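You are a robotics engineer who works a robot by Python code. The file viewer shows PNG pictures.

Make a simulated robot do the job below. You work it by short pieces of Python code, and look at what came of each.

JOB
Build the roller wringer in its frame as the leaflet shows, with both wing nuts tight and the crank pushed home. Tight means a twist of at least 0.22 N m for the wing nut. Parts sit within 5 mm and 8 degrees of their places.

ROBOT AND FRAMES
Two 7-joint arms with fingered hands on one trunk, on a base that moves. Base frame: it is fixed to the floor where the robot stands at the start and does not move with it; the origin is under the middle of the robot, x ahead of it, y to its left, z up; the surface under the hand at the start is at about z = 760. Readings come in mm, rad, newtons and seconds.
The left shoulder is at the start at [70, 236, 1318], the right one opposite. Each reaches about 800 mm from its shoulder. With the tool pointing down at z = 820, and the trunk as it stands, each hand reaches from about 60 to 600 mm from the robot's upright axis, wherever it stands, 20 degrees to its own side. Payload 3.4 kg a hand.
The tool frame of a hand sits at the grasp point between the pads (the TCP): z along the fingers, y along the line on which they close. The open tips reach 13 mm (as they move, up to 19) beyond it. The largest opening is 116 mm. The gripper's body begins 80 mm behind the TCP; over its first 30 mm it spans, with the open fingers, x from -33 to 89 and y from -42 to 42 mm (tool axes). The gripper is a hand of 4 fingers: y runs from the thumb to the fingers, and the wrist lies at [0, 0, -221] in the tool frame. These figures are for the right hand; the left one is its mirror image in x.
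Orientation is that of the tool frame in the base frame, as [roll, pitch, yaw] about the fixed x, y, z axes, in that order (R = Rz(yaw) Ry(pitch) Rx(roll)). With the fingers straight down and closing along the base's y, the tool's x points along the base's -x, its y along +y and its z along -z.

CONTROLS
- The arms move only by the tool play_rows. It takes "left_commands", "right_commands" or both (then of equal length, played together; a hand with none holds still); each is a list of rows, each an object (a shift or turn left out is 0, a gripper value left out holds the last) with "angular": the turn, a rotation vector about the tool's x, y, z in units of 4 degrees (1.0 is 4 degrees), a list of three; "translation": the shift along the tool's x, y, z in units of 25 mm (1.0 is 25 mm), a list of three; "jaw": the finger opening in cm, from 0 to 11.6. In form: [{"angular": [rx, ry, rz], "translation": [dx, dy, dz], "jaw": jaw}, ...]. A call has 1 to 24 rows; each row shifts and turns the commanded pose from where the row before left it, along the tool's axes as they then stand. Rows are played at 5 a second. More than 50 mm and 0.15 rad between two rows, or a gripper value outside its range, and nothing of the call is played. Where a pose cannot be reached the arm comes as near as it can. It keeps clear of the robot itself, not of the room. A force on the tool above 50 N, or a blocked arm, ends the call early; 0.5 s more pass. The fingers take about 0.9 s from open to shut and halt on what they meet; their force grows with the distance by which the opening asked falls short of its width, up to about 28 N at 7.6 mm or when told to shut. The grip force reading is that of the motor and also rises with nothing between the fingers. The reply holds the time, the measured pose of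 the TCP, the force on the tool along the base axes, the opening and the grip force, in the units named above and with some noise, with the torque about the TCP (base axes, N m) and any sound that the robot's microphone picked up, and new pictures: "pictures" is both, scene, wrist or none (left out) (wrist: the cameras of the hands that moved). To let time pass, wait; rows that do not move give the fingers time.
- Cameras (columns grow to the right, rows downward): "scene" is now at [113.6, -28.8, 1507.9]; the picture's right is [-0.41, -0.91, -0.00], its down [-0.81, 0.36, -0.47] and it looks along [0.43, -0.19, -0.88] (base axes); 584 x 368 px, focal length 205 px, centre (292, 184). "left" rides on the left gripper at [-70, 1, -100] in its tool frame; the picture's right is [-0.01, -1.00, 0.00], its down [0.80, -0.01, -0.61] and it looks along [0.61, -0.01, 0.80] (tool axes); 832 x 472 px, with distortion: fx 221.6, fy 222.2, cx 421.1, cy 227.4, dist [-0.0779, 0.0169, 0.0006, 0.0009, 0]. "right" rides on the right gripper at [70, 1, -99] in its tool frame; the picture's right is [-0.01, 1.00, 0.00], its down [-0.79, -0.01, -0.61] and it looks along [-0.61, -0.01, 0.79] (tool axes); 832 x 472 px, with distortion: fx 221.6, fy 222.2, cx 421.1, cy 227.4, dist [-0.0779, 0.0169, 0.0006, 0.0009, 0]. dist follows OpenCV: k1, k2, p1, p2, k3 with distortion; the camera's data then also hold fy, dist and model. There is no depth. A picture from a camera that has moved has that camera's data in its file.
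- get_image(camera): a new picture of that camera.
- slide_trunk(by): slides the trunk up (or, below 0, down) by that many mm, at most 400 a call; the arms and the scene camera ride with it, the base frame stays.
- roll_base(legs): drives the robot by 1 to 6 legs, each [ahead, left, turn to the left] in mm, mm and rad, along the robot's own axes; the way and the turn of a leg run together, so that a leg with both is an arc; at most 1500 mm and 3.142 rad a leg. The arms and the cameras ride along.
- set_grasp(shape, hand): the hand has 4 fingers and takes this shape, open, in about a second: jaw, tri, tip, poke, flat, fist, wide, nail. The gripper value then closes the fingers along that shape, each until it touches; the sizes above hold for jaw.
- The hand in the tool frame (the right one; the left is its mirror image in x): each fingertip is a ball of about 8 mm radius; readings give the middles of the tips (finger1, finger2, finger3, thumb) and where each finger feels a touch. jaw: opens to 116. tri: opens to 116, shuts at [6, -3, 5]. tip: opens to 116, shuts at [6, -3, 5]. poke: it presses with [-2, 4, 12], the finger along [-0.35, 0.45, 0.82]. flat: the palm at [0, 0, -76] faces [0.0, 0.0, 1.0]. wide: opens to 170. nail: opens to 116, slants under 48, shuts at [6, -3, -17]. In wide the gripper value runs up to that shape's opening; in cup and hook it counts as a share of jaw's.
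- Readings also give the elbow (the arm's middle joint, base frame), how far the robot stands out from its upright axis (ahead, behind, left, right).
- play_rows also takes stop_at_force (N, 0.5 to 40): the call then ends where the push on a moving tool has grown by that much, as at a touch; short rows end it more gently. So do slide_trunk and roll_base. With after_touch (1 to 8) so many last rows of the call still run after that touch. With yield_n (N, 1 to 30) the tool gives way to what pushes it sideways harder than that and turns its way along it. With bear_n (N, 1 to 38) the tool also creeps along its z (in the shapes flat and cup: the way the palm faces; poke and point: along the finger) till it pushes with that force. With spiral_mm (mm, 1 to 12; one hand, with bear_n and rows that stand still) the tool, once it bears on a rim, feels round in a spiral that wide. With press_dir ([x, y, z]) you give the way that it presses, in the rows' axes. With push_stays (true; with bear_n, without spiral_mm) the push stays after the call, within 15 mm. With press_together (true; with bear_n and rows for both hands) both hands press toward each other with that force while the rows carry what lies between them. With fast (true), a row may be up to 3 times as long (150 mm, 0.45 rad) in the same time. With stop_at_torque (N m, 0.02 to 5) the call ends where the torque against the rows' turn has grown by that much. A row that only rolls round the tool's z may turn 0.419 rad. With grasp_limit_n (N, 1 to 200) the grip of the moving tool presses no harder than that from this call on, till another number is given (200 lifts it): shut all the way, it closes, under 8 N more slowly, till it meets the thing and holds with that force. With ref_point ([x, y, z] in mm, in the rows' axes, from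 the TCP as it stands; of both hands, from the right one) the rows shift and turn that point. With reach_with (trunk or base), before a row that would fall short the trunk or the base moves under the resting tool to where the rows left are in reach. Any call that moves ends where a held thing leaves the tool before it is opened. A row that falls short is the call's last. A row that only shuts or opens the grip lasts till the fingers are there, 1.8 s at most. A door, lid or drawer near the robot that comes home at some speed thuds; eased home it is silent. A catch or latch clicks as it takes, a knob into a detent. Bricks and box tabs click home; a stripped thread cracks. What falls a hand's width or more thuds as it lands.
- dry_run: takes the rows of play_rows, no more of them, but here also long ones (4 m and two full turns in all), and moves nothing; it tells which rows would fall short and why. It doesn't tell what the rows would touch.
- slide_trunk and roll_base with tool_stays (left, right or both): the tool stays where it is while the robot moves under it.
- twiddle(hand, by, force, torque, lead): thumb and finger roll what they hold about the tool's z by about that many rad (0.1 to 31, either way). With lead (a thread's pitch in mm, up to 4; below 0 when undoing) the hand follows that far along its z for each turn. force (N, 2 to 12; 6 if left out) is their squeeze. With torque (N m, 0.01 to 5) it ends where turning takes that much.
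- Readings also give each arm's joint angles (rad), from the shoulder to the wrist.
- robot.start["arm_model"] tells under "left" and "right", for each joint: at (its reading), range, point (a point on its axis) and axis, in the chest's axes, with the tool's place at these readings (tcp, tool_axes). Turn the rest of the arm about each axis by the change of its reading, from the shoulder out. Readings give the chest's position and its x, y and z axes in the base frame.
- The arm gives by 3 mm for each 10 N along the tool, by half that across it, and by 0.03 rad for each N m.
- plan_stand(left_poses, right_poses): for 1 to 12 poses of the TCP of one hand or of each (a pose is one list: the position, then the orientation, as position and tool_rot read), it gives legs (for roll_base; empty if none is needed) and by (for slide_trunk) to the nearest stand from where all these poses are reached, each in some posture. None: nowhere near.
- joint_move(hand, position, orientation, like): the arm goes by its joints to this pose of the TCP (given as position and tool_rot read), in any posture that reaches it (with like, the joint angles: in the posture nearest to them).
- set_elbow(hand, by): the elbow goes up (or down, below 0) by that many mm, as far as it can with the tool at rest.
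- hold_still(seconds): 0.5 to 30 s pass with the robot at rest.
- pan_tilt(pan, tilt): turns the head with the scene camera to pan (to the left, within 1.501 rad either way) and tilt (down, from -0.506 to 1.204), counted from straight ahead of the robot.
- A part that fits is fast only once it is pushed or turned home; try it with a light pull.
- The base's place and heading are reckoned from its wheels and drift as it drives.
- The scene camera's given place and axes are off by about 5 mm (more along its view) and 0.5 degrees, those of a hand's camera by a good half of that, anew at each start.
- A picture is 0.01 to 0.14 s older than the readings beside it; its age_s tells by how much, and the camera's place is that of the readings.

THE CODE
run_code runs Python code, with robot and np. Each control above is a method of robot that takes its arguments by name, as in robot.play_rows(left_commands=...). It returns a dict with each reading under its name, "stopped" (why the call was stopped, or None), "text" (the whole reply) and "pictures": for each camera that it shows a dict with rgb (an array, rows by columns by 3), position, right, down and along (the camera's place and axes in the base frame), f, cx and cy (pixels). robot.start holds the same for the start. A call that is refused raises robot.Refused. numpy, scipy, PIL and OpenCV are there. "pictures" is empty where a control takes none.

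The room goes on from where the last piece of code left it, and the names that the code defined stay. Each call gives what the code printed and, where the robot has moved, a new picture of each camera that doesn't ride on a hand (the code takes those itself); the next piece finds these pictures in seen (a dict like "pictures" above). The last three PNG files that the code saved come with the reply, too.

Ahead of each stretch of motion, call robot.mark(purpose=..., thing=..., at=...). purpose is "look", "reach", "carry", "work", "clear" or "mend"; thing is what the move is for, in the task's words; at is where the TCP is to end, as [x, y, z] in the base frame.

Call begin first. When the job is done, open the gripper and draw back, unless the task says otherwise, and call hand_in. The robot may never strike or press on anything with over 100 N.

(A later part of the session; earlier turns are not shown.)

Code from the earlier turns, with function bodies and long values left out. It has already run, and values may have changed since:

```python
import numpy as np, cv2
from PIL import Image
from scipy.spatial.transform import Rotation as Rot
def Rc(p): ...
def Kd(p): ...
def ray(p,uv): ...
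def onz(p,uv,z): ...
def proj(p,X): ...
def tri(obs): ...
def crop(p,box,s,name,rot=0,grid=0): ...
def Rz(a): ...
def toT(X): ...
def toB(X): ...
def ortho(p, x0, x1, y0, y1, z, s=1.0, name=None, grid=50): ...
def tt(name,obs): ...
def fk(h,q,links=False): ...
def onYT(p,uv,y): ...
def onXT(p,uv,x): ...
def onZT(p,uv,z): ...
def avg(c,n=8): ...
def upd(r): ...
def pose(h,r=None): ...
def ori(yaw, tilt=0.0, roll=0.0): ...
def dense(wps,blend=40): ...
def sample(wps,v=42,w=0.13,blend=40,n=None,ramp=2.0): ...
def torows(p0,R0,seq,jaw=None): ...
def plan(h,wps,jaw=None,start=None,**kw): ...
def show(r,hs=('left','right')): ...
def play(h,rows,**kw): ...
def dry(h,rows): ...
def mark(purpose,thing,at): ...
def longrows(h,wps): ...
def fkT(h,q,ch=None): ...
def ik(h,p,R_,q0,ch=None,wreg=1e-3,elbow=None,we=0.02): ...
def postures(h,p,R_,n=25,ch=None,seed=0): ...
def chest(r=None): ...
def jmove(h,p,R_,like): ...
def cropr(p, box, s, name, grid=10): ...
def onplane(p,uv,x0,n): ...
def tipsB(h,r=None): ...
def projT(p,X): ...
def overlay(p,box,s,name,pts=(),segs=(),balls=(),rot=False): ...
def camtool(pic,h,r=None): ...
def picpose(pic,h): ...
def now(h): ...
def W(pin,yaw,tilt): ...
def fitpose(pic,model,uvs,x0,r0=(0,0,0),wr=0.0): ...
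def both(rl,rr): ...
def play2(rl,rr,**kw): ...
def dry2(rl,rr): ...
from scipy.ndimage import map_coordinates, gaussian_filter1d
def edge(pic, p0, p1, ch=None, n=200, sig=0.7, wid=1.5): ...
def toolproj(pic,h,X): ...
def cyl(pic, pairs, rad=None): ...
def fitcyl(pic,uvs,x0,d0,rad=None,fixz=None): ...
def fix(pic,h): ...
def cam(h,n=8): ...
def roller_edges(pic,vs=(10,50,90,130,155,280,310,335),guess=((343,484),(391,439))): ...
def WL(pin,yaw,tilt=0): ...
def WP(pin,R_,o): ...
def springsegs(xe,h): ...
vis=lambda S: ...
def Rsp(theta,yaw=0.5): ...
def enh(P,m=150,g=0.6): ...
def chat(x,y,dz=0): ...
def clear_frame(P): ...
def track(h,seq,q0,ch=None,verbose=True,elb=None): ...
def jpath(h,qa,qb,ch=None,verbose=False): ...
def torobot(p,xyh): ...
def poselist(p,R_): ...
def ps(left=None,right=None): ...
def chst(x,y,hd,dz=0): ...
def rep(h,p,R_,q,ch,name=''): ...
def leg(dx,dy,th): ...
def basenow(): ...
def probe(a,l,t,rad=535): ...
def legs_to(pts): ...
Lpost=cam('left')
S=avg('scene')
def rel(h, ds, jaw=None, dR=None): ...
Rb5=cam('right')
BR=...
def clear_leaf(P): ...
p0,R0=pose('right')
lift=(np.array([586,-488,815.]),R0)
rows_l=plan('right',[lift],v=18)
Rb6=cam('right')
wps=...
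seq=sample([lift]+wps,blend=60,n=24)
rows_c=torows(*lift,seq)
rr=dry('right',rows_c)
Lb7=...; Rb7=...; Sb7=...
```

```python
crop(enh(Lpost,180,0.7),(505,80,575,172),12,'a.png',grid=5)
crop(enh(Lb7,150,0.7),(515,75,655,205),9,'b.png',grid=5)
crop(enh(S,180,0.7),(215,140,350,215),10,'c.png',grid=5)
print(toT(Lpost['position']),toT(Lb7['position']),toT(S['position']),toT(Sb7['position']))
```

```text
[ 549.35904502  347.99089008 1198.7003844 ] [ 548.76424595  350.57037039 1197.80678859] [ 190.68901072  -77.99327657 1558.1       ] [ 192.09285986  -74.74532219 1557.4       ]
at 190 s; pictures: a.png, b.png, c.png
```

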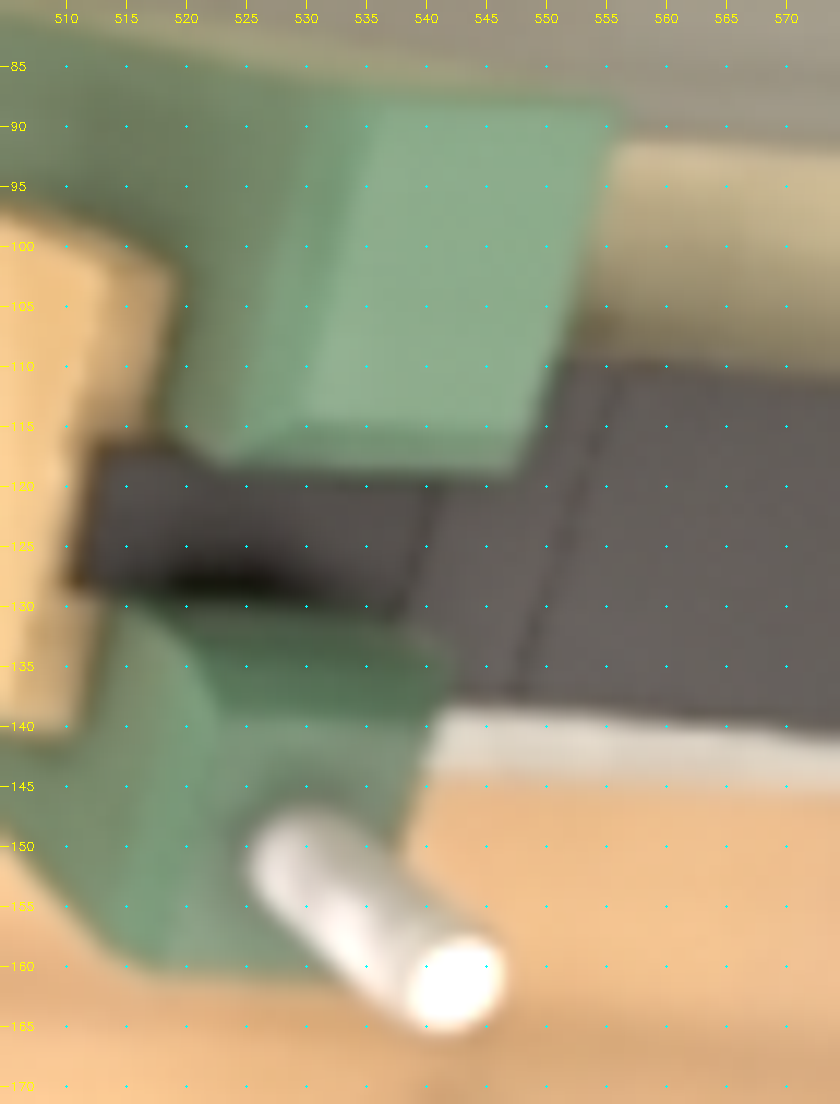

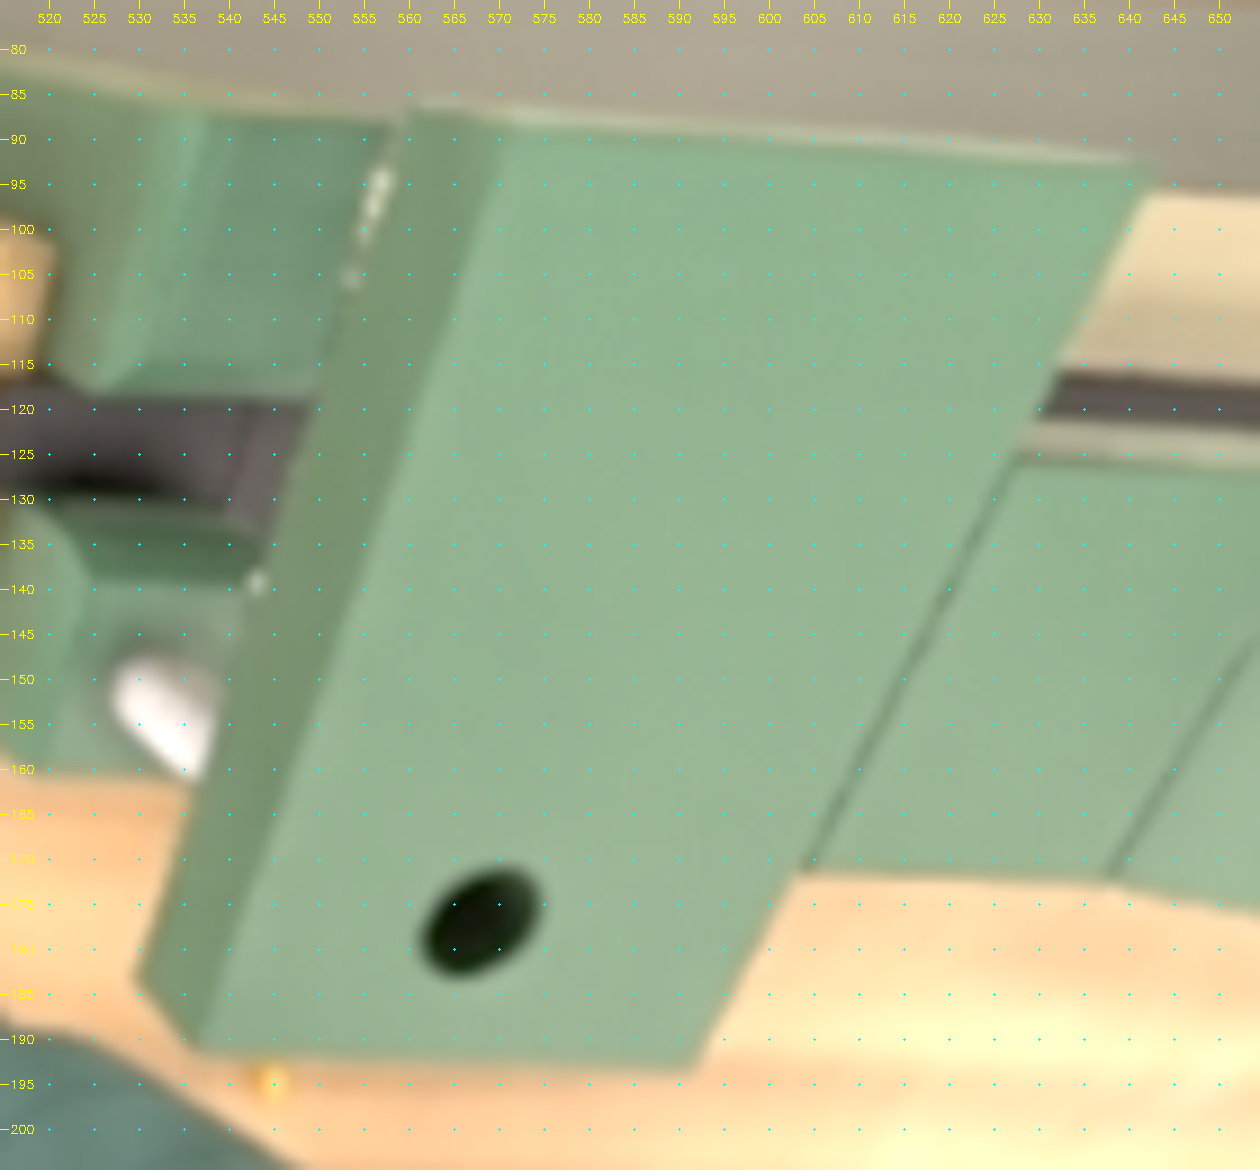

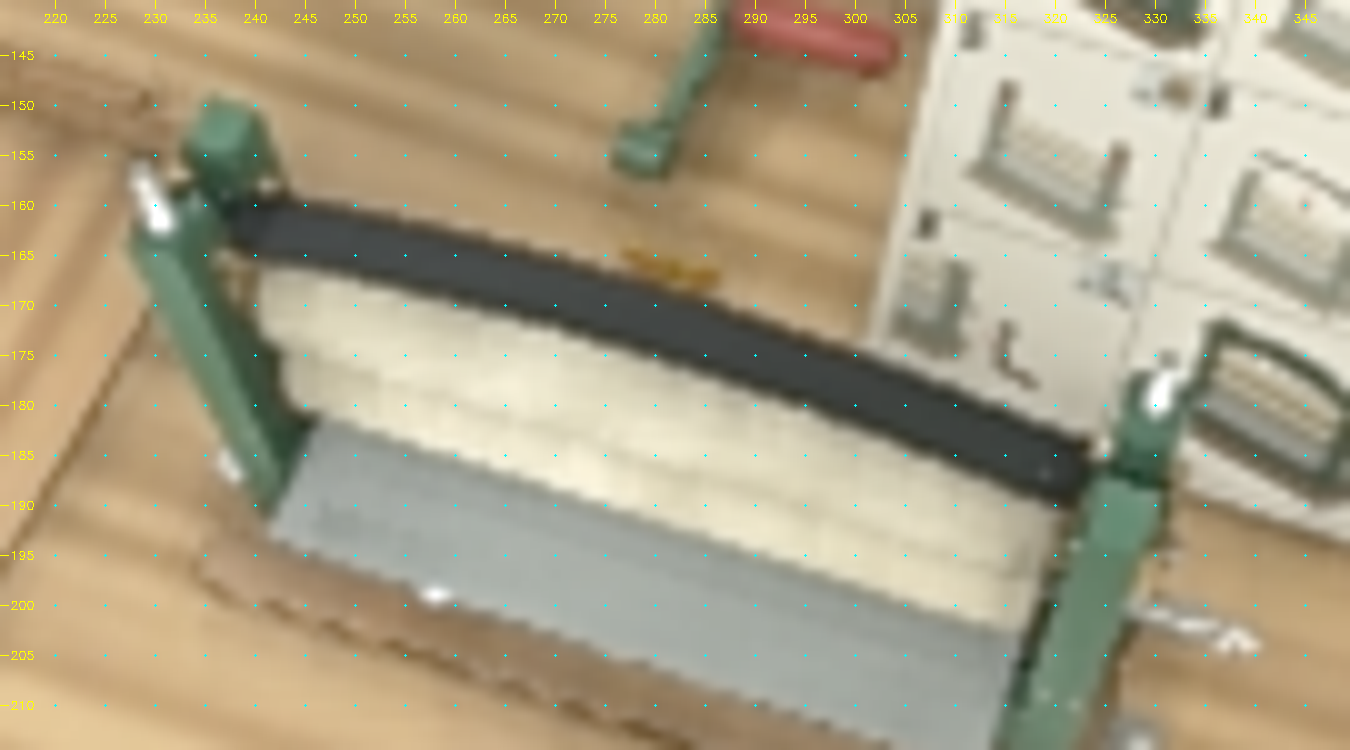

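```python
def blob(p,uv,rad=9,dark=True):
    u,v=int(round(uv[0])),int(round(uv[1])); g=((p['f32'][v-rad:v+rad+1,u-rad:u+rad+1]/255)**2.2).mean(2)
    bg=np.median(np.r_[g[0],g[-1],g[:,0],g[:,-1]]); w=np.clip((bg-g) if dark else (g-bg),0,None); w[w<0.25*w.max()]=0
    yy,xx=np.mgrid[v-rad:v+rad+1,u-rad:u+rad+1]; return np.array([(w*xx).sum(),(w*yy).sum()])/w.sum()
hL=blob(Lb7,(568,177),10); print('hole px',hL)
# pad model in T-like axes (bridge centred, underside z=0): Y along, X lateral
mod=[[33.5,183.5,12],[-33.5,183.5,12],[-33.5,139,12],[33.5,139,12],[-33.5,183.5,0],[33.5,183.5,0],[-20.3,164.3,12]]
uv=[(571,88),(536.5,191.5),(591.7,193.5),(643.3,93.5),(529.3,183.3),(559.5,86.3),tuple(hL)]
m0=np.array(mod,float)-np.array([-20.3,164.3,12])
print('free fit',fitpose(Lb7,m0,uv,[484,241,1056]))
for z in (1054,1056,1058):
    P=[onZT(Lb7,x,z) for x in uv[:4]]
    print(z,'hole',onZT(Lb7,hL,z).round(2),'w',np.linalg.norm(P[0]-P[1]).round(1),np.linalg.norm(P[2]-P[3]).round(1),'l',np.linalg.norm(P[0]-P[3]).round(1),np.linalg.norm(P[1]-P[2]).round(1),'ctr',np.mean(P,0).round(1))
print('stud top',onZT(Lb7,(544.3,161.2),1018.5),'base',onZT(Lb7,(531.5,151.5),989.5))
def linefit(p,segs,z):
    P=np.array([onZT(p,edge(p,a,b),z) for a,b in segs]); k=np.polyfit(P[:,1],P[:,0],1); return 'yaw %.2f X@77 %.1f res %.2f Y %.0f..%.0f'%(-np.degrees(k[0]),np.polyval(k,77),np.abs(P[:,0]-np.polyval(k,P[:,1])).max(),P[:,1].min(),P[:,1].max())
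print('tray back (left cam)',linefit(Lb7,[((u,61+(u-520)*.048),(u,73+(u-520)*.048)) for u in range(520,705,15)],833))
crop(enh(Lb7,150,0.7),(620,60,832,230),6,'a.png',grid=10)
hs=[blob(Sb7,(226,149.3),3),blob(Sb7,(335,169.2),3)]; print(hs)
for z in (1056,1058,1060): print('scene holes',z,[onZT(Sb7,x,z).round(1) for x in hs])
print('scene studs',onZT(S,(228.3,156.2),1018.5).round(1),onZT(S,(331.3,175.5),1018.5).round(1),'bases',onZT(S,(230.6,161.7),989.5).round(1),onZT(S,(330.2,180),989.5).round(1))
pn,Rn=picpose(Rb7['raw'],'right')
crop(enh(Rb7,120,0.7),(380,290,465,342),14,'b.png',grid=5)
```

```text
hole px [567.8788495  177.04217097]
free fit (array([ 487.57806379,  245.13377273, 1054.45660645]), array([-0.81056714, -0.41353591, -0.29291253]), np.float64(1.0125890296964428))
1054 hole [ 486.62  244.1  1054.  ] w 67.1 67.1 l 45.5 44.3 ctr [ 507.8  241.3 1054. ]
1056 hole [ 487.49  245.58 1056.  ] w 66.1 66.1 l 44.9 43.7 ctr [ 508.3  242.8 1056. ]
1058 hole [ 488.35  247.06 1058.  ] w 65.2 65.2 l 44.2 43.1 ctr [ 508.9  244.4 1058. ]
stud top [ 485.00342759  244.5956346  1018.5       ] base [483.81440839 243.30330711 989.5       ]
tray back (left cam) yaw 0.19 X@77 552.6 res 0.10 Y -54..212
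[array([226.05151841, 149.48570014]), array([334.97728327, 169.17639068])]
scene holes 1056 [array([ 486.3,  243. , 1056. ]), array([ 529.5,  -86.4, 1056. ])]
scene holes 1058 [array([ 485.1,  241.7, 1058. ]), array([ 528.1,  -86.3, 1058. ])]
scene holes 1060 [array([ 484. ,  240.4, 1060. ]), array([ 526.8,  -86.3, 1060. ])]
scene studs [ 486.9  246.  1018.5] [ 528.6  -84.3 1018.5] bases [485.4 245.5 989.5] [529.4 -85.5 989.5]
at 190 s; pictures: a.png, b.png
```

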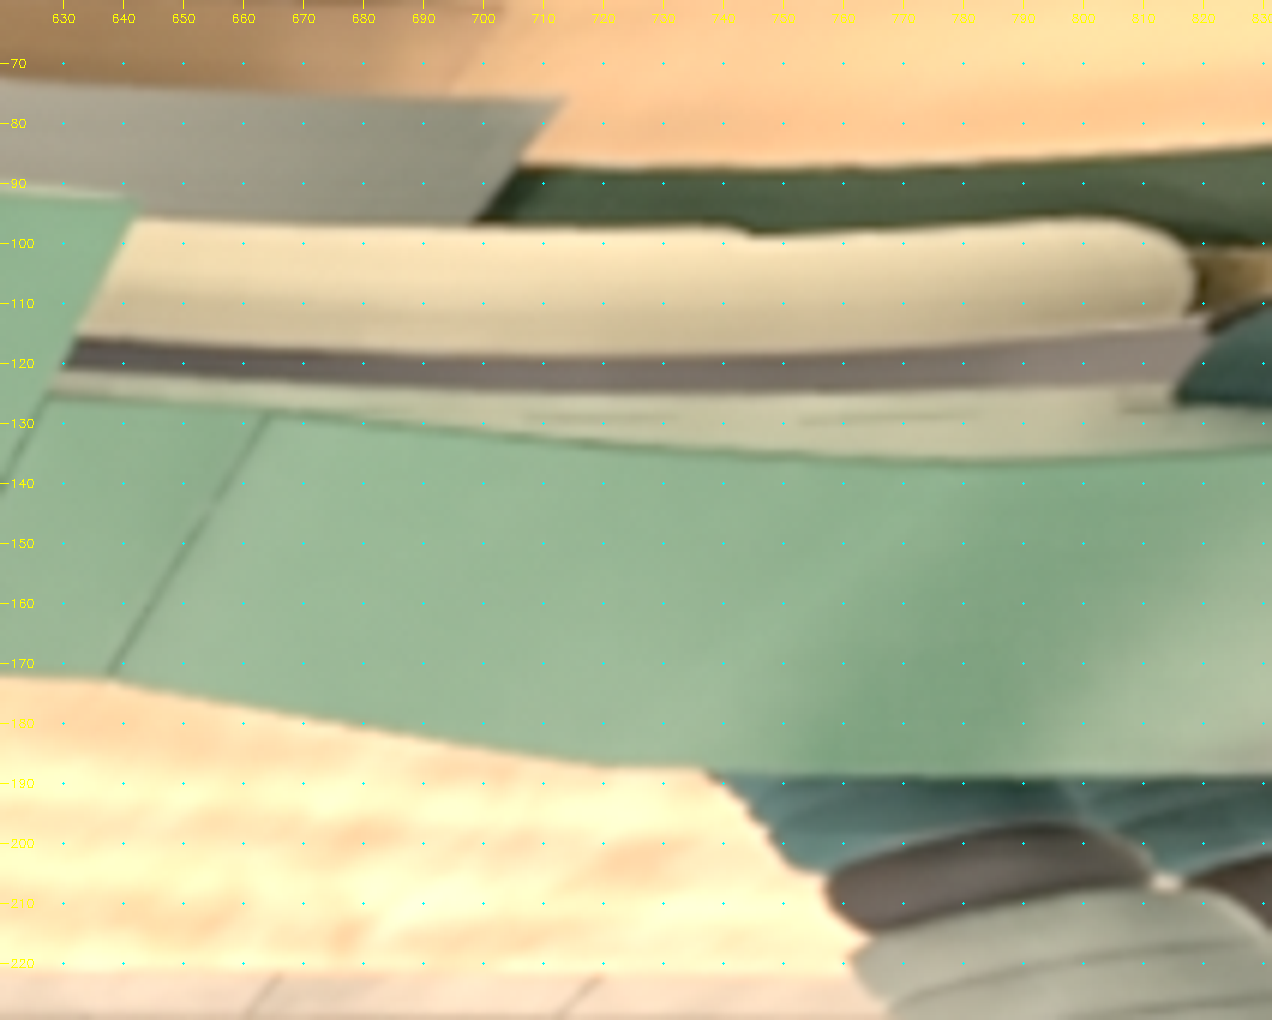

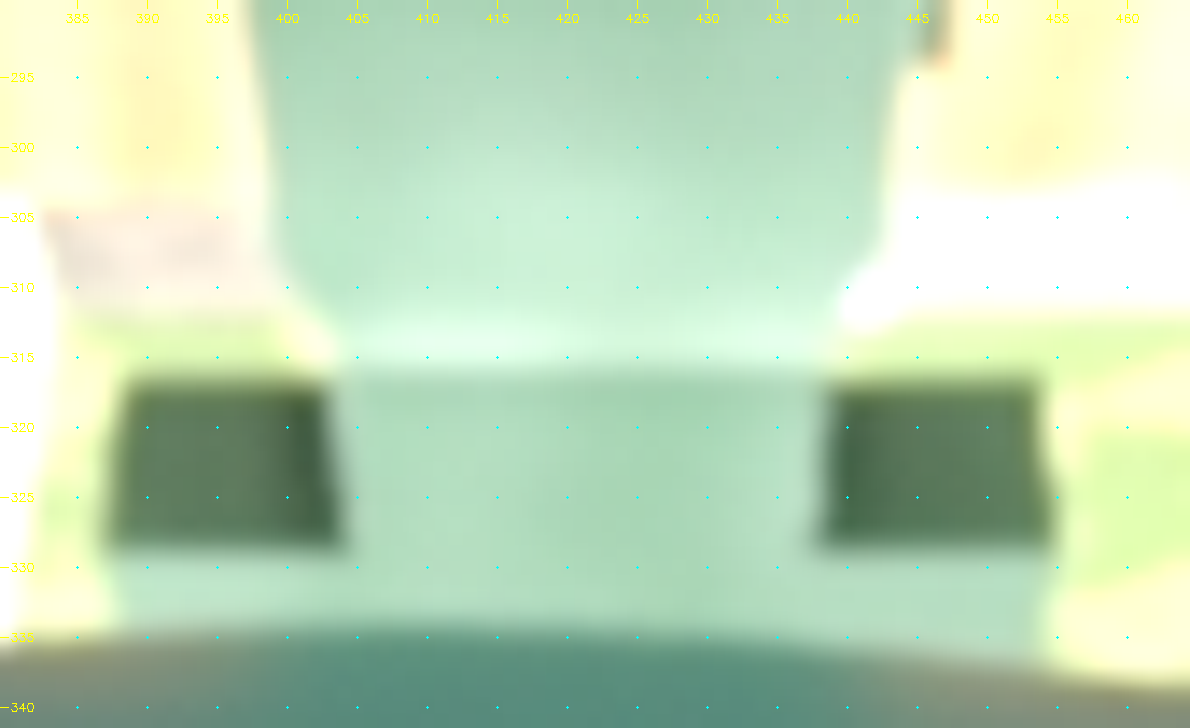

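```python
Sb7=avg('scene',40)
def sampleT(p,P):
    uv=projT(p,P.reshape(-1,3)); lin=(p['f32']/255)**2.2
    return np.stack([map_coordinates(lin[...,c],[uv[:,1],uv[:,0]],order=1) for c in range(3)],1).reshape(P.shape)
import matplotlib; matplotlib.use('Agg'); import matplotlib.pyplot as plt
Ys=np.arange(-125,-45,0.25)
fig,ax=plt.subplots(3,1,figsize=(12,12))
def prof(p,Xs,Zs,Ys=Ys): 
    P=np.array([[[x,y,z] for y in Ys] for x,z in zip(Xs,Zs)]); return sampleT(p,P).mean(0)
for k,(Xs,Zs,nm) in enumerate([([473.5]*30,np.linspace(800,865,30),'post front low'),([473.5]*20,np.linspace(900,975,20),'post front high'),(np.linspace(476,486,10).tolist()+np.linspace(492,515,20).tolist(),[1059]*30,'pad')]):
    pr=prof(Sb7,Xs,Zs)
    for c,col in enumerate('rgb'): ax[k].plot(Ys,pr[:,c],col)
    ax[k].set_title(nm); ax[k].set_xticks(np.arange(-125,-45,5)); ax[k].grid()
plt.tight_layout(); plt.savefig('a.png',dpi=90); plt.close()
print(onZT(Sb7,blob(Sb7,(335,169.2),3),1059),onZT(Sb7,blob(Sb7,(226,149.3),3),1055))
```

```text
Traceback (most recent call last):
  File "code125", line 5, in <module>
    import matplotlib; matplotlib.use('Agg'); import matplotlib.pyplot as plt
    ^^^^^^^^^^^^^^^^^
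ModuleNotFoundError: No module named 'matplotlib'
at 190 s; pictures: none, as the robot has not moved
```

```python
def plot(curves,xs,name,step=5):
    H=260; im=np.full((H*len(curves),1300,3),255,np.uint8); fx=lambda x:int(30+(x-xs[0])/(xs[-1]-xs[0])*1240)
    for k,(nm,pr) in enumerate(curves):
        for x in np.arange(np.ceil(xs[0]/step)*step,xs[-1],step):
            cv2.line(im,(fx(x),k*H),(fx(x),k*H+H-20),(215,215,215),1); cv2.putText(im,'%g'%x,(fx(x)-15,k*H+H-5),0,.4,(0,0,0),1)
        cv2.putText(im,nm,(500,k*H+15),0,.5,(0,0,0),1); m=pr.max()
        for c,col in enumerate([(255,0,0),(0,160,0),(0,0,255)]):
            cv2.polylines(im,[np.array([[fx(x),k*H+H-22-int(v/m*(H-40))] for x,v in zip(xs,pr[:,c])])],False,col,1,cv2.LINE_AA)
    Image.fromarray(im).save(name)
Ys=np.arange(-125,-45,0.25)
def prof(p,Xs,Zs,Ys=Ys): 
    P=np.array([[[x,y,z] for y in Ys] for x,z in zip(Xs,Zs)]); return sampleT(p,P).mean(0)
cv=[(nm,prof(Sb7,Xs,Zs)) for Xs,Zs,nm in [([473.5]*30,np.linspace(800,865,30),'post front low'),([473.5]*20,np.linspace(900,975,20),'post front high'),(np.linspace(478,486,10).tolist(),[1059]*30,'pad front'),(np.linspace(495,518,10).tolist(),[1059]*30,'pad mid')]]
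plot(cv,Ys,'a.png')
print(onZT(Sb7,blob(Sb7,(335,169.2),3),1059),onZT(Sb7,blob(Sb7,(226,149.3),3),1055))
crop(enh(Sb7,150,0.7),(305,158,350,222),16,'b.png',grid=5)
```

```text
[ 527.4684053   -86.28657612 1059.        ] [ 486.89265641  243.59747057 1055.        ]
at 190 s; pictures: a.png, b.png
```

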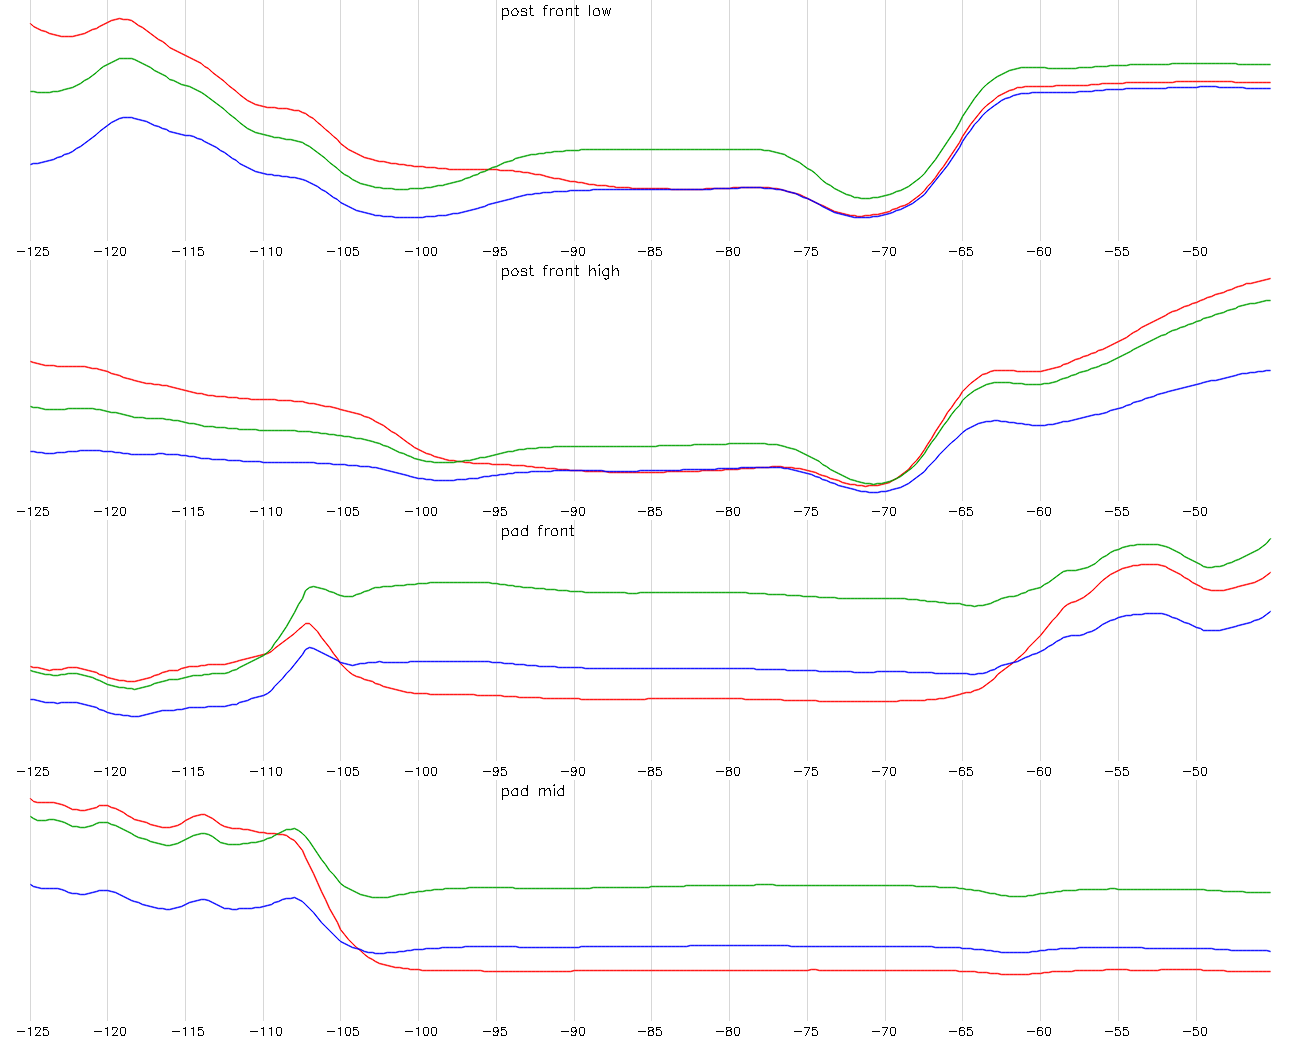

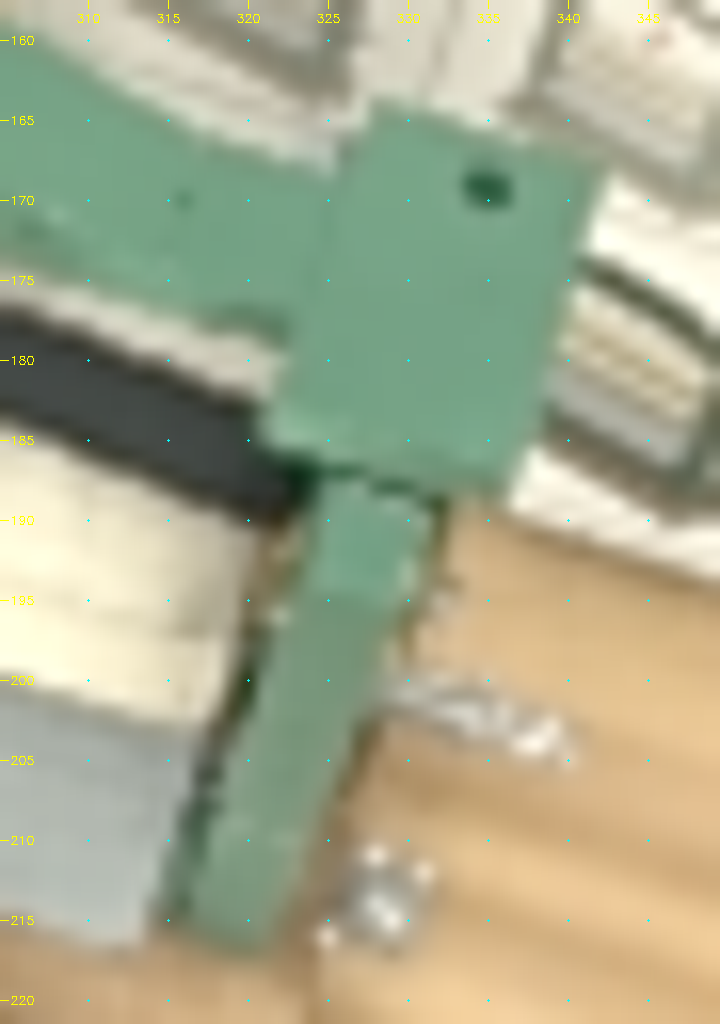

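```python
def barfit(p,vs=(60,80,100,120,140,200,210,250,270,290)):
    pn,Rn=picpose(p['raw'],'right'); out=[]
    for v in vs:
        hw=50-(v-20)*0.1015
        a=edge(p,(420-hw-7,v),(420-hw+6,v)); b=edge(p,(420+hw-6,v),(420+hw+7,v))
        ra,rb=Rn.T@toT(ray(p,a)),Rn.T@toT(ray(p,b)); c=Rn.T@(toT(p['position'])-pn)
        # depth at which the two rays are 31.4 apart in tool y
        t=31.4/(rb[1]/rb[2]-ra[1]/ra[2]); m=c+t*(ra/ra[2]+rb/rb[2])/2
        out.append(m)
    out=np.array(out); ky=np.polyfit(out[:,0],out[:,1],1); kz=np.polyfit(out[:,0],out[:,2],1)
    print(out.round(1).tolist()); print('y0 %.2f dy/dx %.2f deg | z0 %.2f dz/dx %.2f deg'%(ky[1],np.degrees(ky[0]),kz[1],np.degrees(kz[0])))
    d=Rn@np.array([-1,-ky[0],0]); print('world yaw of far end',np.degrees(np.arctan2(d[1],d[0])).round(2),'tool tilt',Rn[2,0].round(4))
for p in (Rb5,Rb6,Rb7): barfit(p,(80,100,120,140,155,205,212,270,285,298))
for p in (Rb5,Rb6,Rb7):
    print([edge(p,(395,312),(395,323)).round(2),edge(p,(447,312),(447,323)).round(2),edge(p,(395,324),(395,333)).round(2),edge(p,(447,324),(447,333)).round(2),edge(p,(382,324),(394,324)).round(2),edge(p,(449,324),(461,324)).round(2)])
# left camera: lower back edge of the bar
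E=[edge(Lb7,(u,119+min(u-630,90)*0.035),(u,125+min(u-630,90)*0.035)) for u in range(645,800,12)]
for tilt in (0,0.6,1.0):
    P=[]
    for e in E:
        q=onZT(Lb7,e,1042); q=onZT(Lb7,e,1042+(243-q[1])*np.radians(tilt)); P.append(q)
    P=np.array(P); k=np.polyfit(P[:,1],P[:,0],1); print(tilt,'yaw',-np.degrees(k[0]).round(2),'X@243',np.polyval(k,243).round(1),np.abs(P[:,0]-np.polyval(k,P[:,1])).max().round(2),P[[0,-1],1])
print('lower roller back',linefit(Lb7,[((u,91),(u,101)) for u in range(650,740,10)],886.5))
```

```text
[[62.7, 1.0, -8.5], [56.5, 1.0, -9.3], [50.0, 1.4, -10.8], [43.1, 1.2, -12.0], [37.0, 1.3, -11.0], [13.3, 1.2, -10.2], [9.9, 1.2, -10.9], [-30.5, 1.6, -10.6], [-45.3, 1.8, -9.7], [-56.8, 1.9, -11.3]]
y0 1.44 dy/dx -0.35 deg | z0 -10.49 dz/dx 0.31 deg
world yaw of far end 2.05 tool tilt -0.0014
[[62.8, 1.4, -12.1], [56.8, 1.5, -11.9], [50.3, 1.5, -12.2], [43.1, 1.5, -11.7], [37.4, 1.5, -12.3], [14.4, 1.5, -12.0], [10.7, 1.5, -12.1], [-30.2, 1.4, -10.8], [-44.6, 1.4, -10.3], [-57.6, 1.6, -10.7]]
y0 1.48 dy/dx -0.01 deg | z0 -11.39 dz/dx -0.85 deg
world yaw of far end 1.63 tool tilt 0.0014
[[62.8, 1.4, -11.0], [56.7, 1.5, -11.2], [50.0, 1.4, -10.8], [42.8, 1.4, -10.7], [36.9, 1.4, -10.8], [13.7, 1.2, -10.9], [9.7, 1.3, -10.6], [-30.8, 1.2, -10.2], [-40.0, 1.9, -13.9], [-61.1, 1.0, -8.2]]
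y0 1.36 dy/dx 0.08 deg | z0 -10.78 dz/dx -0.26 deg
world yaw of far end 89.76 tool tilt -0.0043
[array([395.  , 317.86]), array([447.  , 316.37]), array([395.  , 330.87]), array([447.  , 331.15]), array([388.09, 324.  ]), array([456.72, 324.  ])]
[array([395.  , 317.58]), array([447.  , 317.53]), array([395.  , 330.47]), array([447.  , 330.15]), array([387.37, 324.  ]), array([455.99, 324.  ])]
[array([395.  , 316.04]), array([447.  , 316.04]), array([395.  , 329.25]), array([447. , 329.2]), array([386.76, 324.  ]), array([454.91, 324.  ])]
0 yaw -0.45 X@243 523.8 0.09 [195.32865478  96.10334098]
0.6 yaw -0.35 X@243 523.8 0.09 [195.82605742  98.61572302]
1.0 yaw -0.29 X@243 523.8 0.09 [196.15765917 100.29064438]
lower roller back yaw 0.02 X@77 529.0 res 0.29 Y -53..53
at 190 s; pictures: none, as the robot has not moved
```

```python
pA,RA=now('right'); print(pA)
rows=rel('right',[(-0.2,0.6,-6),(-0.3,1.1,-16),(-0.3,1.1,-23)],dR=[(0,0,.25),(0,0,.42),(0,0,.42)])
r=play('right',rows,stop_at_force=4)
Rb8=cam('right'); Lb8=cam('left'); Sb8=avg('scene',30)
pB,RB=picpose(Rb8['raw'],'right'); print(pB,pB-pA,np.degrees(Rot.from_matrix(RB@RA.T).as_rotvec()))
crop(enh(Lb8,150,0.7),(495,75,635,205),9,'a.png',grid=5)
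crop(enh(Sb8,150,0.7),(305,158,350,222),16,'b.png',grid=5)
```

```text
[ 506.02580092   75.70813793 1066.46633504]
t 191.5 stopped: None
right pos [ 505.8   76.5 1041.4] z [-0.002 -0.001 -1.   ] y [-1.    -0.01   0.002] F [ 0.4  0.3 -7.8] M [-0.01 -0.    0.01] open 26.7 grip 27.7
  tips [[18.5, 22.5, 4.2], [-19.1, 21.9, 3.8], [-18.9, -18.4, 3.8], [17.7, -19.2, 3.8]] q [1.182, 0.093, -1.398, 1.318, -1.981, 1.593, 1.52] elbow [ 464. -228. 1266.]
  | right_touch: [[18.5, 17.0, 4.8], [-19.0, 16.5, 3.7], [-18.7, -15.1, 3.8], [18.0, -14.0, 3.7]]
  | right joints allow a turn about the tool's z of: [1.571, -4.538]
  | trunk travel left (down, up): [-875.0, 65.0]
  | stops so far: 3
[ 504.50651043   77.93822957 1041.51265664] [ -1.51929049   2.23009163 -24.95367839] [-0.12666808  0.1468789   0.51050486]
at 191 s; pictures: scene, a.png, b.png
```

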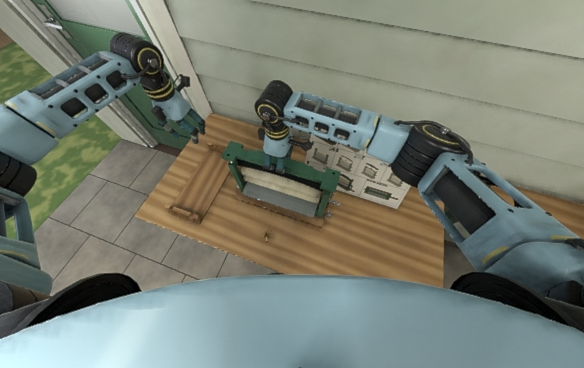

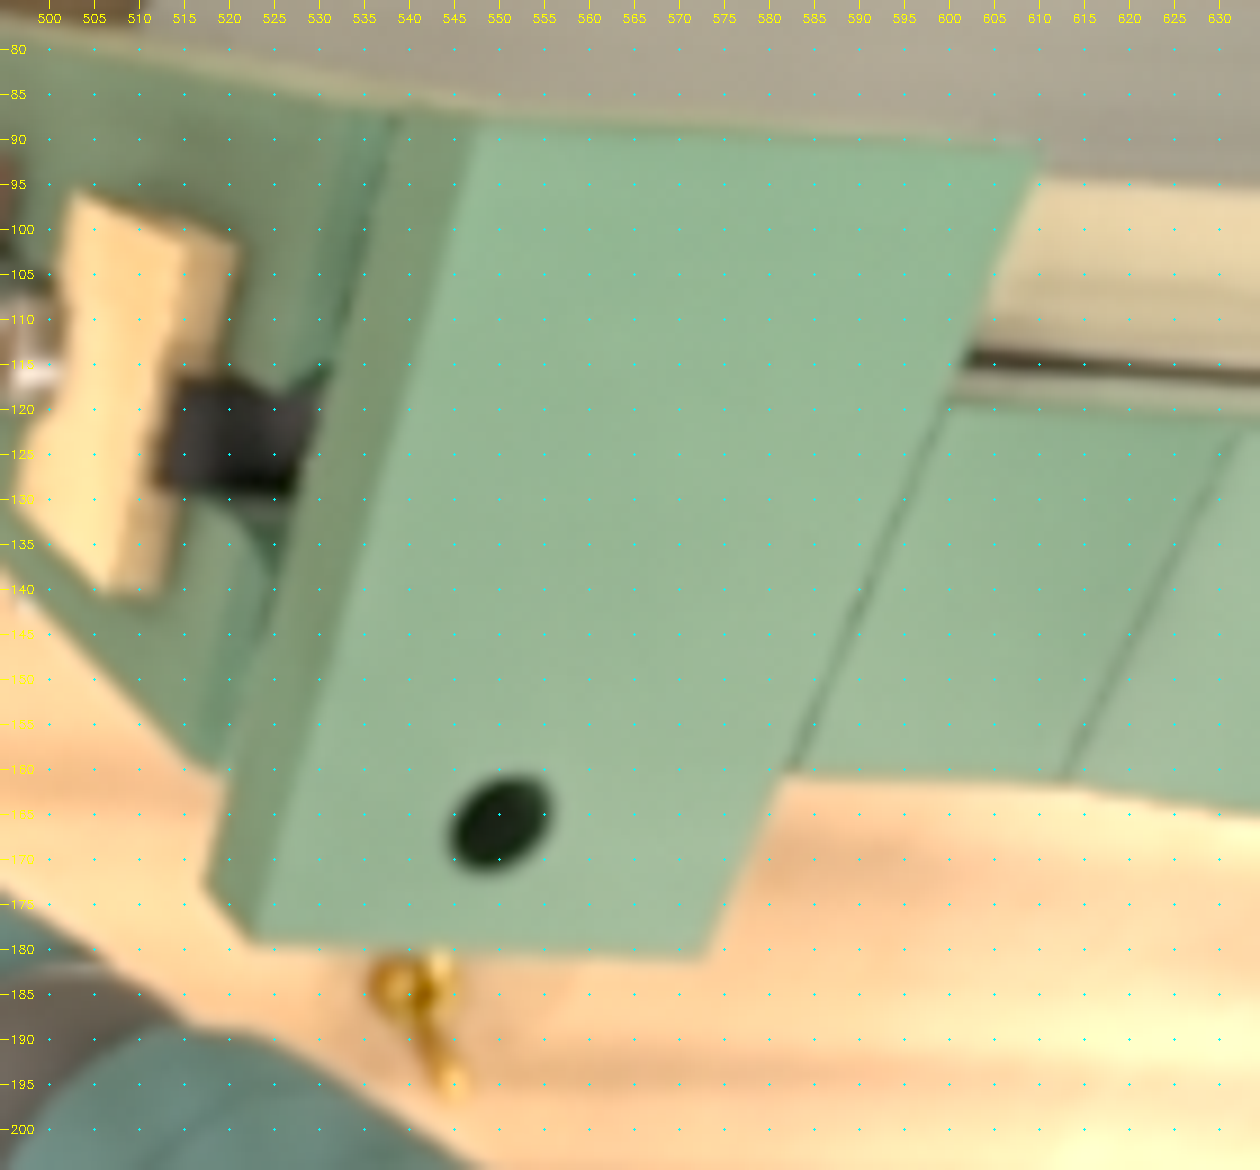

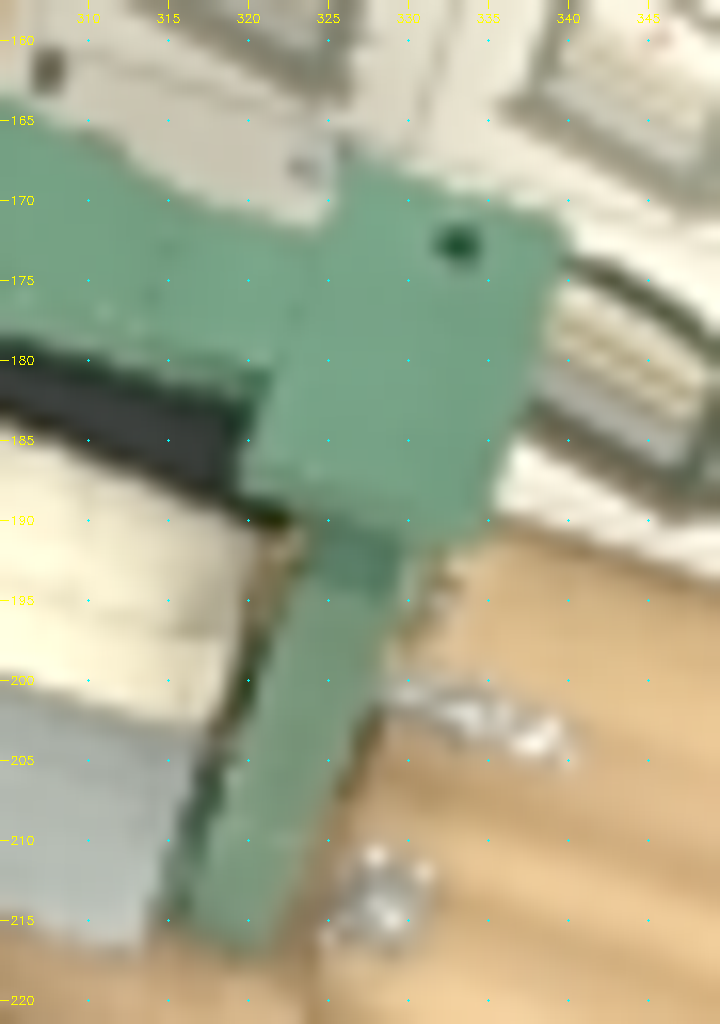

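```python
def shift_px(p1,p2,box):
    a=p1['f32'][box[1]:box[3],box[0]:box[2]].mean(2).astype(np.float32); b=p2['f32'][box[1]:box[3],box[0]:box[2]].mean(2).astype(np.float32)
    M=np.eye(2,3,dtype=np.float32); cc,M=cv2.findTransformECC(a,b,M,cv2.MOTION_TRANSLATION,(3,200,1e-6),None,3); return M[:,2]
print('Lpost->Lb8',shift_px(Lpost,Lb8,(470,70,522,146)),'Lb7->Lb8',shift_px(Lb7,Lb8,(470,70,522,146)))
hL=blob(Lb8,(550,166),9); print(hL)
sh=shift_px(Lpost,Lb8,(470,70,522,146))
st=onZT(Lb8,np.array([542.3,161.2])+sh*1.15,1017.5); sb=onZT(Lb8,np.array([529.7,151.5])+sh*1.08,989.5); print('stud',st,sb)
n_=np.array([0.85,-0.52,0])
for z in (1027,1029,1031):
    h_=onZT(Lb8,hL,z); P=[onZT(Lb8,x,z) for x in [(548,88),(523,179.3),(573,181),(611,91.5)]]
    print(z,h_.round(1),'d',(h_-st).round(1)[:2],'perp',((h_-st)@n_).round(2),'w',np.linalg.norm(P[0]-P[1]).round(1),np.linalg.norm(P[2]-P[3]).round(1))
print('scene shift',shift_px(Sb7,Sb8,(300,195,345,222)))
print('R hole',onZT(Sb8,blob(Sb8,(333,172.7),3),1033))
cv=[(nm,prof(Sb8,Xs,Zs)) for Xs,Zs,nm in [([473.5]*30,np.linspace(800,865,30),'post front low'),([473.5]*20,np.linspace(900,975,20),'post front high'),(np.linspace(478,486,10).tolist(),[1033]*30,'pad front'),(np.linspace(495,518,10).tolist(),[1033]*30,'pad mid')]]
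plot(cv,Ys,'a.png')
E=[edge(Lb8,(u,114.5+(u-605)*0.045),(u,120.5+(u-605)*0.045)) for u in range(610,720,12)]
P=[]
for e in E:
    q=onZT(Lb8,e,1017); q=onZT(Lb8,e,1017+(243-q[1])*np.radians(0.5)); P.append(q)
P=np.array(P); k=np.polyfit(P[:,1],P[:,0],1); print('yaw',-np.degrees(k[0]).round(2),np.abs(P[:,0]-np.polyval(k,P[:,1])).max().round(2),P[[0,-1],1])
crop(enh(Lb8,150,0.7),(590,60,832,230),5,'b.png',grid=10)
```

```text
Lpost->Lb8 [ 1.3115768  -0.05815699] Lb7->Lb8 [ 0.07366553 -0.05759824]
[549.99063249 166.18569005]
stud [ 484.64710632  244.69569442 1017.5       ] [483.81163124 243.92836079 989.5       ]
1027 [ 484.   243.6 1027. ] d [-0.7 -1.1] perp -0.02 w 67.6 68.1
1029 [ 484.7  244.9 1029. ] d [0.1 0.2] perp -0.03 w 66.8 67.3
1031 [ 485.5  246.1 1031. ] d [0.8 1.4] perp -0.04 w 66.0 66.5
scene shift [0.0249138  0.01730297]
R hole [ 530.45766741  -84.88635108 1033.        ]
yaw 0.02 0.15 [202.68143843 112.66806234]
at 191 s; pictures: a.png, b.png
```

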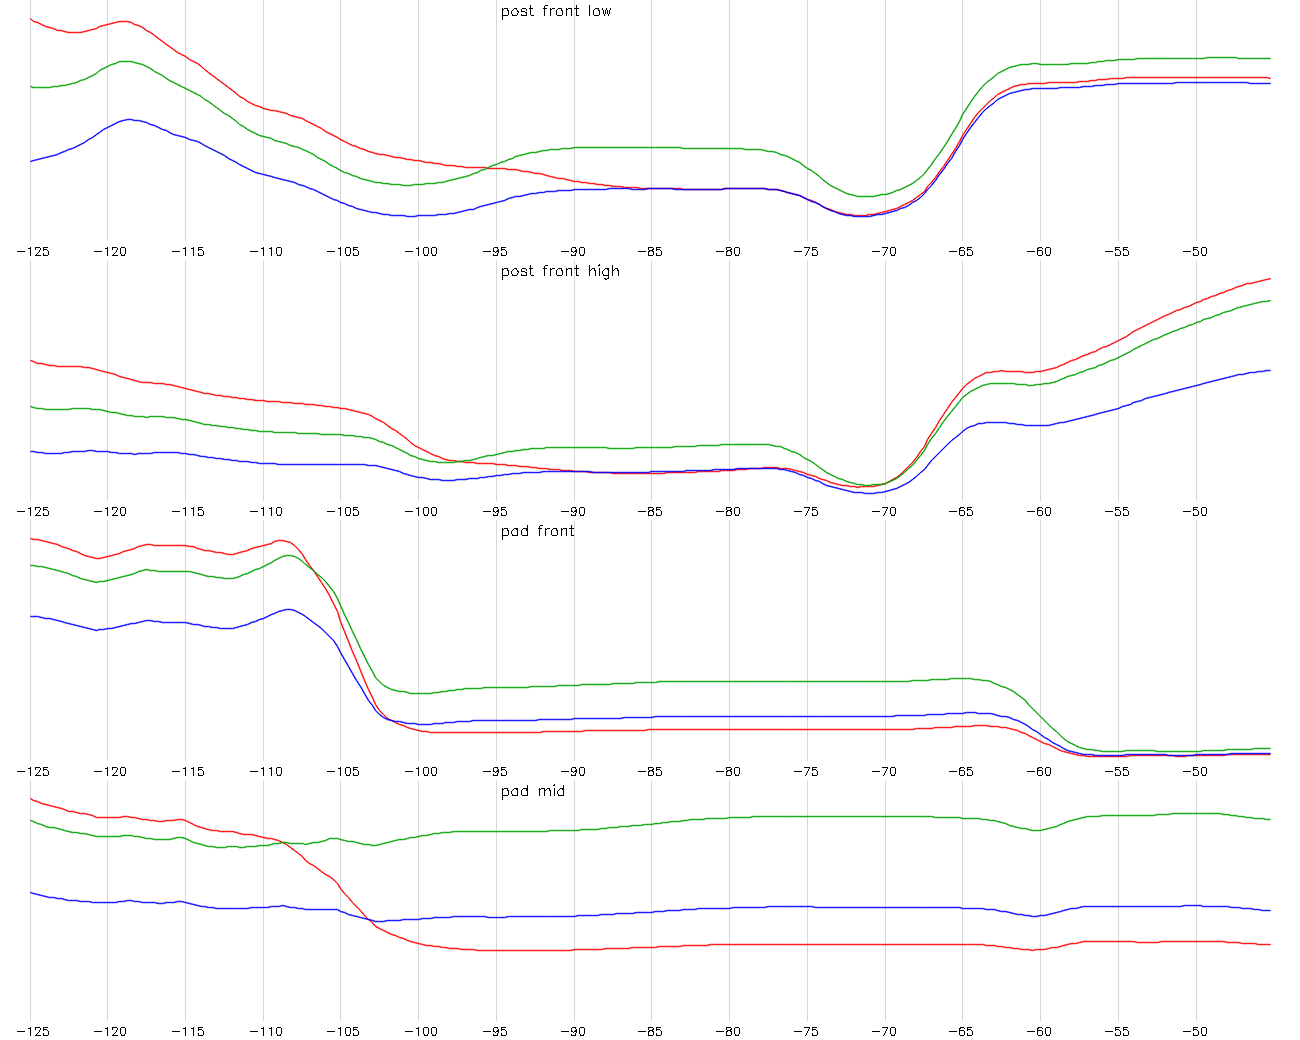

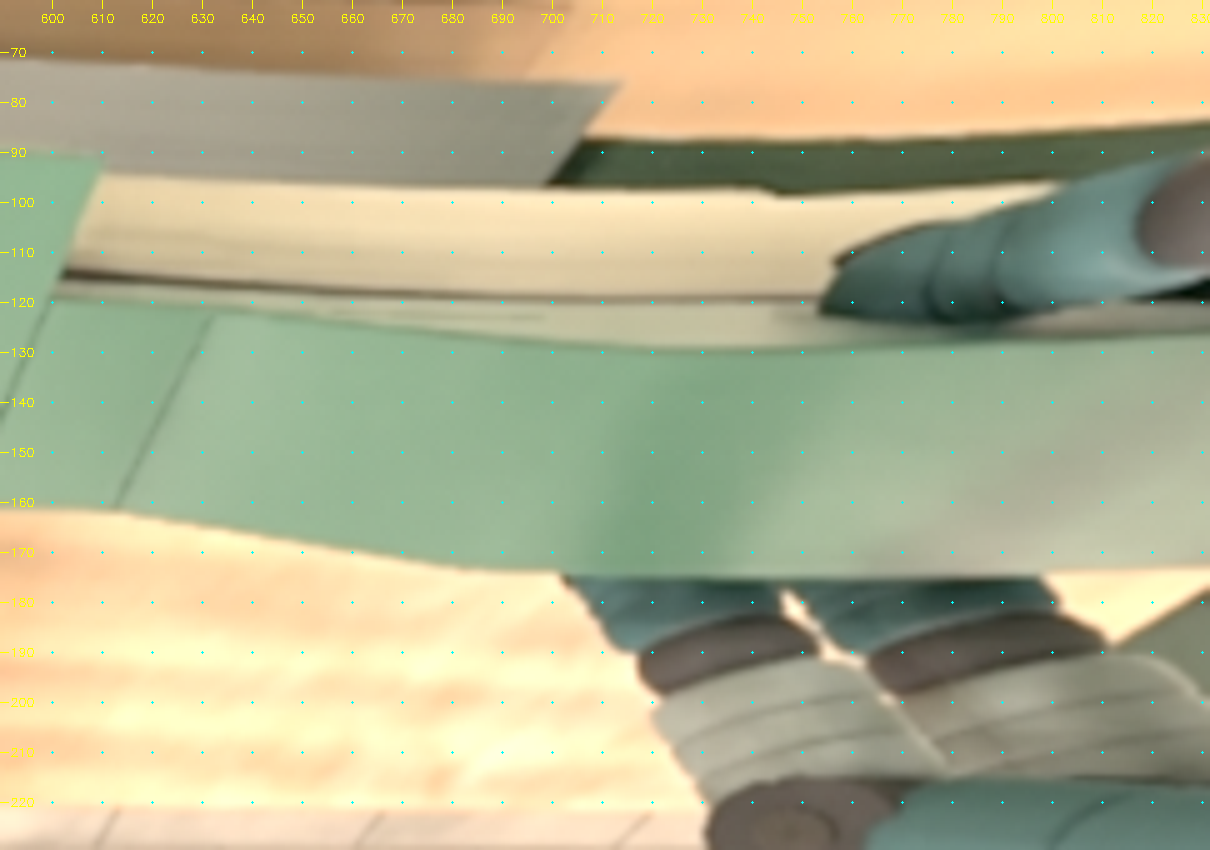

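```python
rows=rel('right',[(0,0,-3),(0,0,-7),(0,0,-12),(0,0,-17),(0,0,-22),(0,0,-26),(0,0,-30),(0,0,-33)])
r=play('right',rows,stop_at_force=3)
Rb9=cam('right'); Lb9=cam('left'); Sb9=avg('scene',20)
pC,RC=picpose(Rb9['raw'],'right'); print(pC,pC-pB)
crop(enh(Lb9,150,0.7),(475,70,635,200),8,'a.png',grid=10)
crop(enh(Sb9,150,0.7),(215,140,350,222),10,'b.png',grid=0)
crop(enh(Rb9,120,0.7),(370,280,475,342),10,'c.png',grid=5)
```

```text
t 193.4 stopped: stopped in row 7 (right hand): the force on the tool changed by as much as was asked; the commanded pose now lies on the row's line, as far along as the tool got
right pos [ 505.1   78.7 1020.2] z [-0.002  0.001 -1.   ] y [-1.    -0.008  0.002] F [-0.8 -1.2 -7.4] M [-0.02  0.   -0.04] open 26.7 grip 27.8
  tips [[18.5, 22.5, 4.2], [-19.1, 21.9, 3.8], [-18.9, -18.4, 3.8], [19.7, -19.3, 4.5]] q [1.154, 0.084, -1.421, 1.285, -2.002, 1.552, 1.508] elbow [ 459. -228. 1262.]
  | right_touch: [[19.3, 17.5, 3.8], [-18.9, 16.7, 4.3], [-18.5, -14.4, 3.8], [17.2, -15.0, 4.3]]
  | right joints allow a turn about the tool's z of: [1.571, -4.538]
  | trunk travel left (down, up): [-875.0, 65.0]
  | stops so far: 3
  | stopped in row 7 (right hand): the force on the tool changed by as much as was asked; the commanded pose now lies on the row's line, as far along as the tool got
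[ 505.97324711   77.41438663 1021.06544159] [  1.46673668  -0.52384294 -20.44721506]
at 193 s; pictures: scene, a.png, b.png, c.png
```

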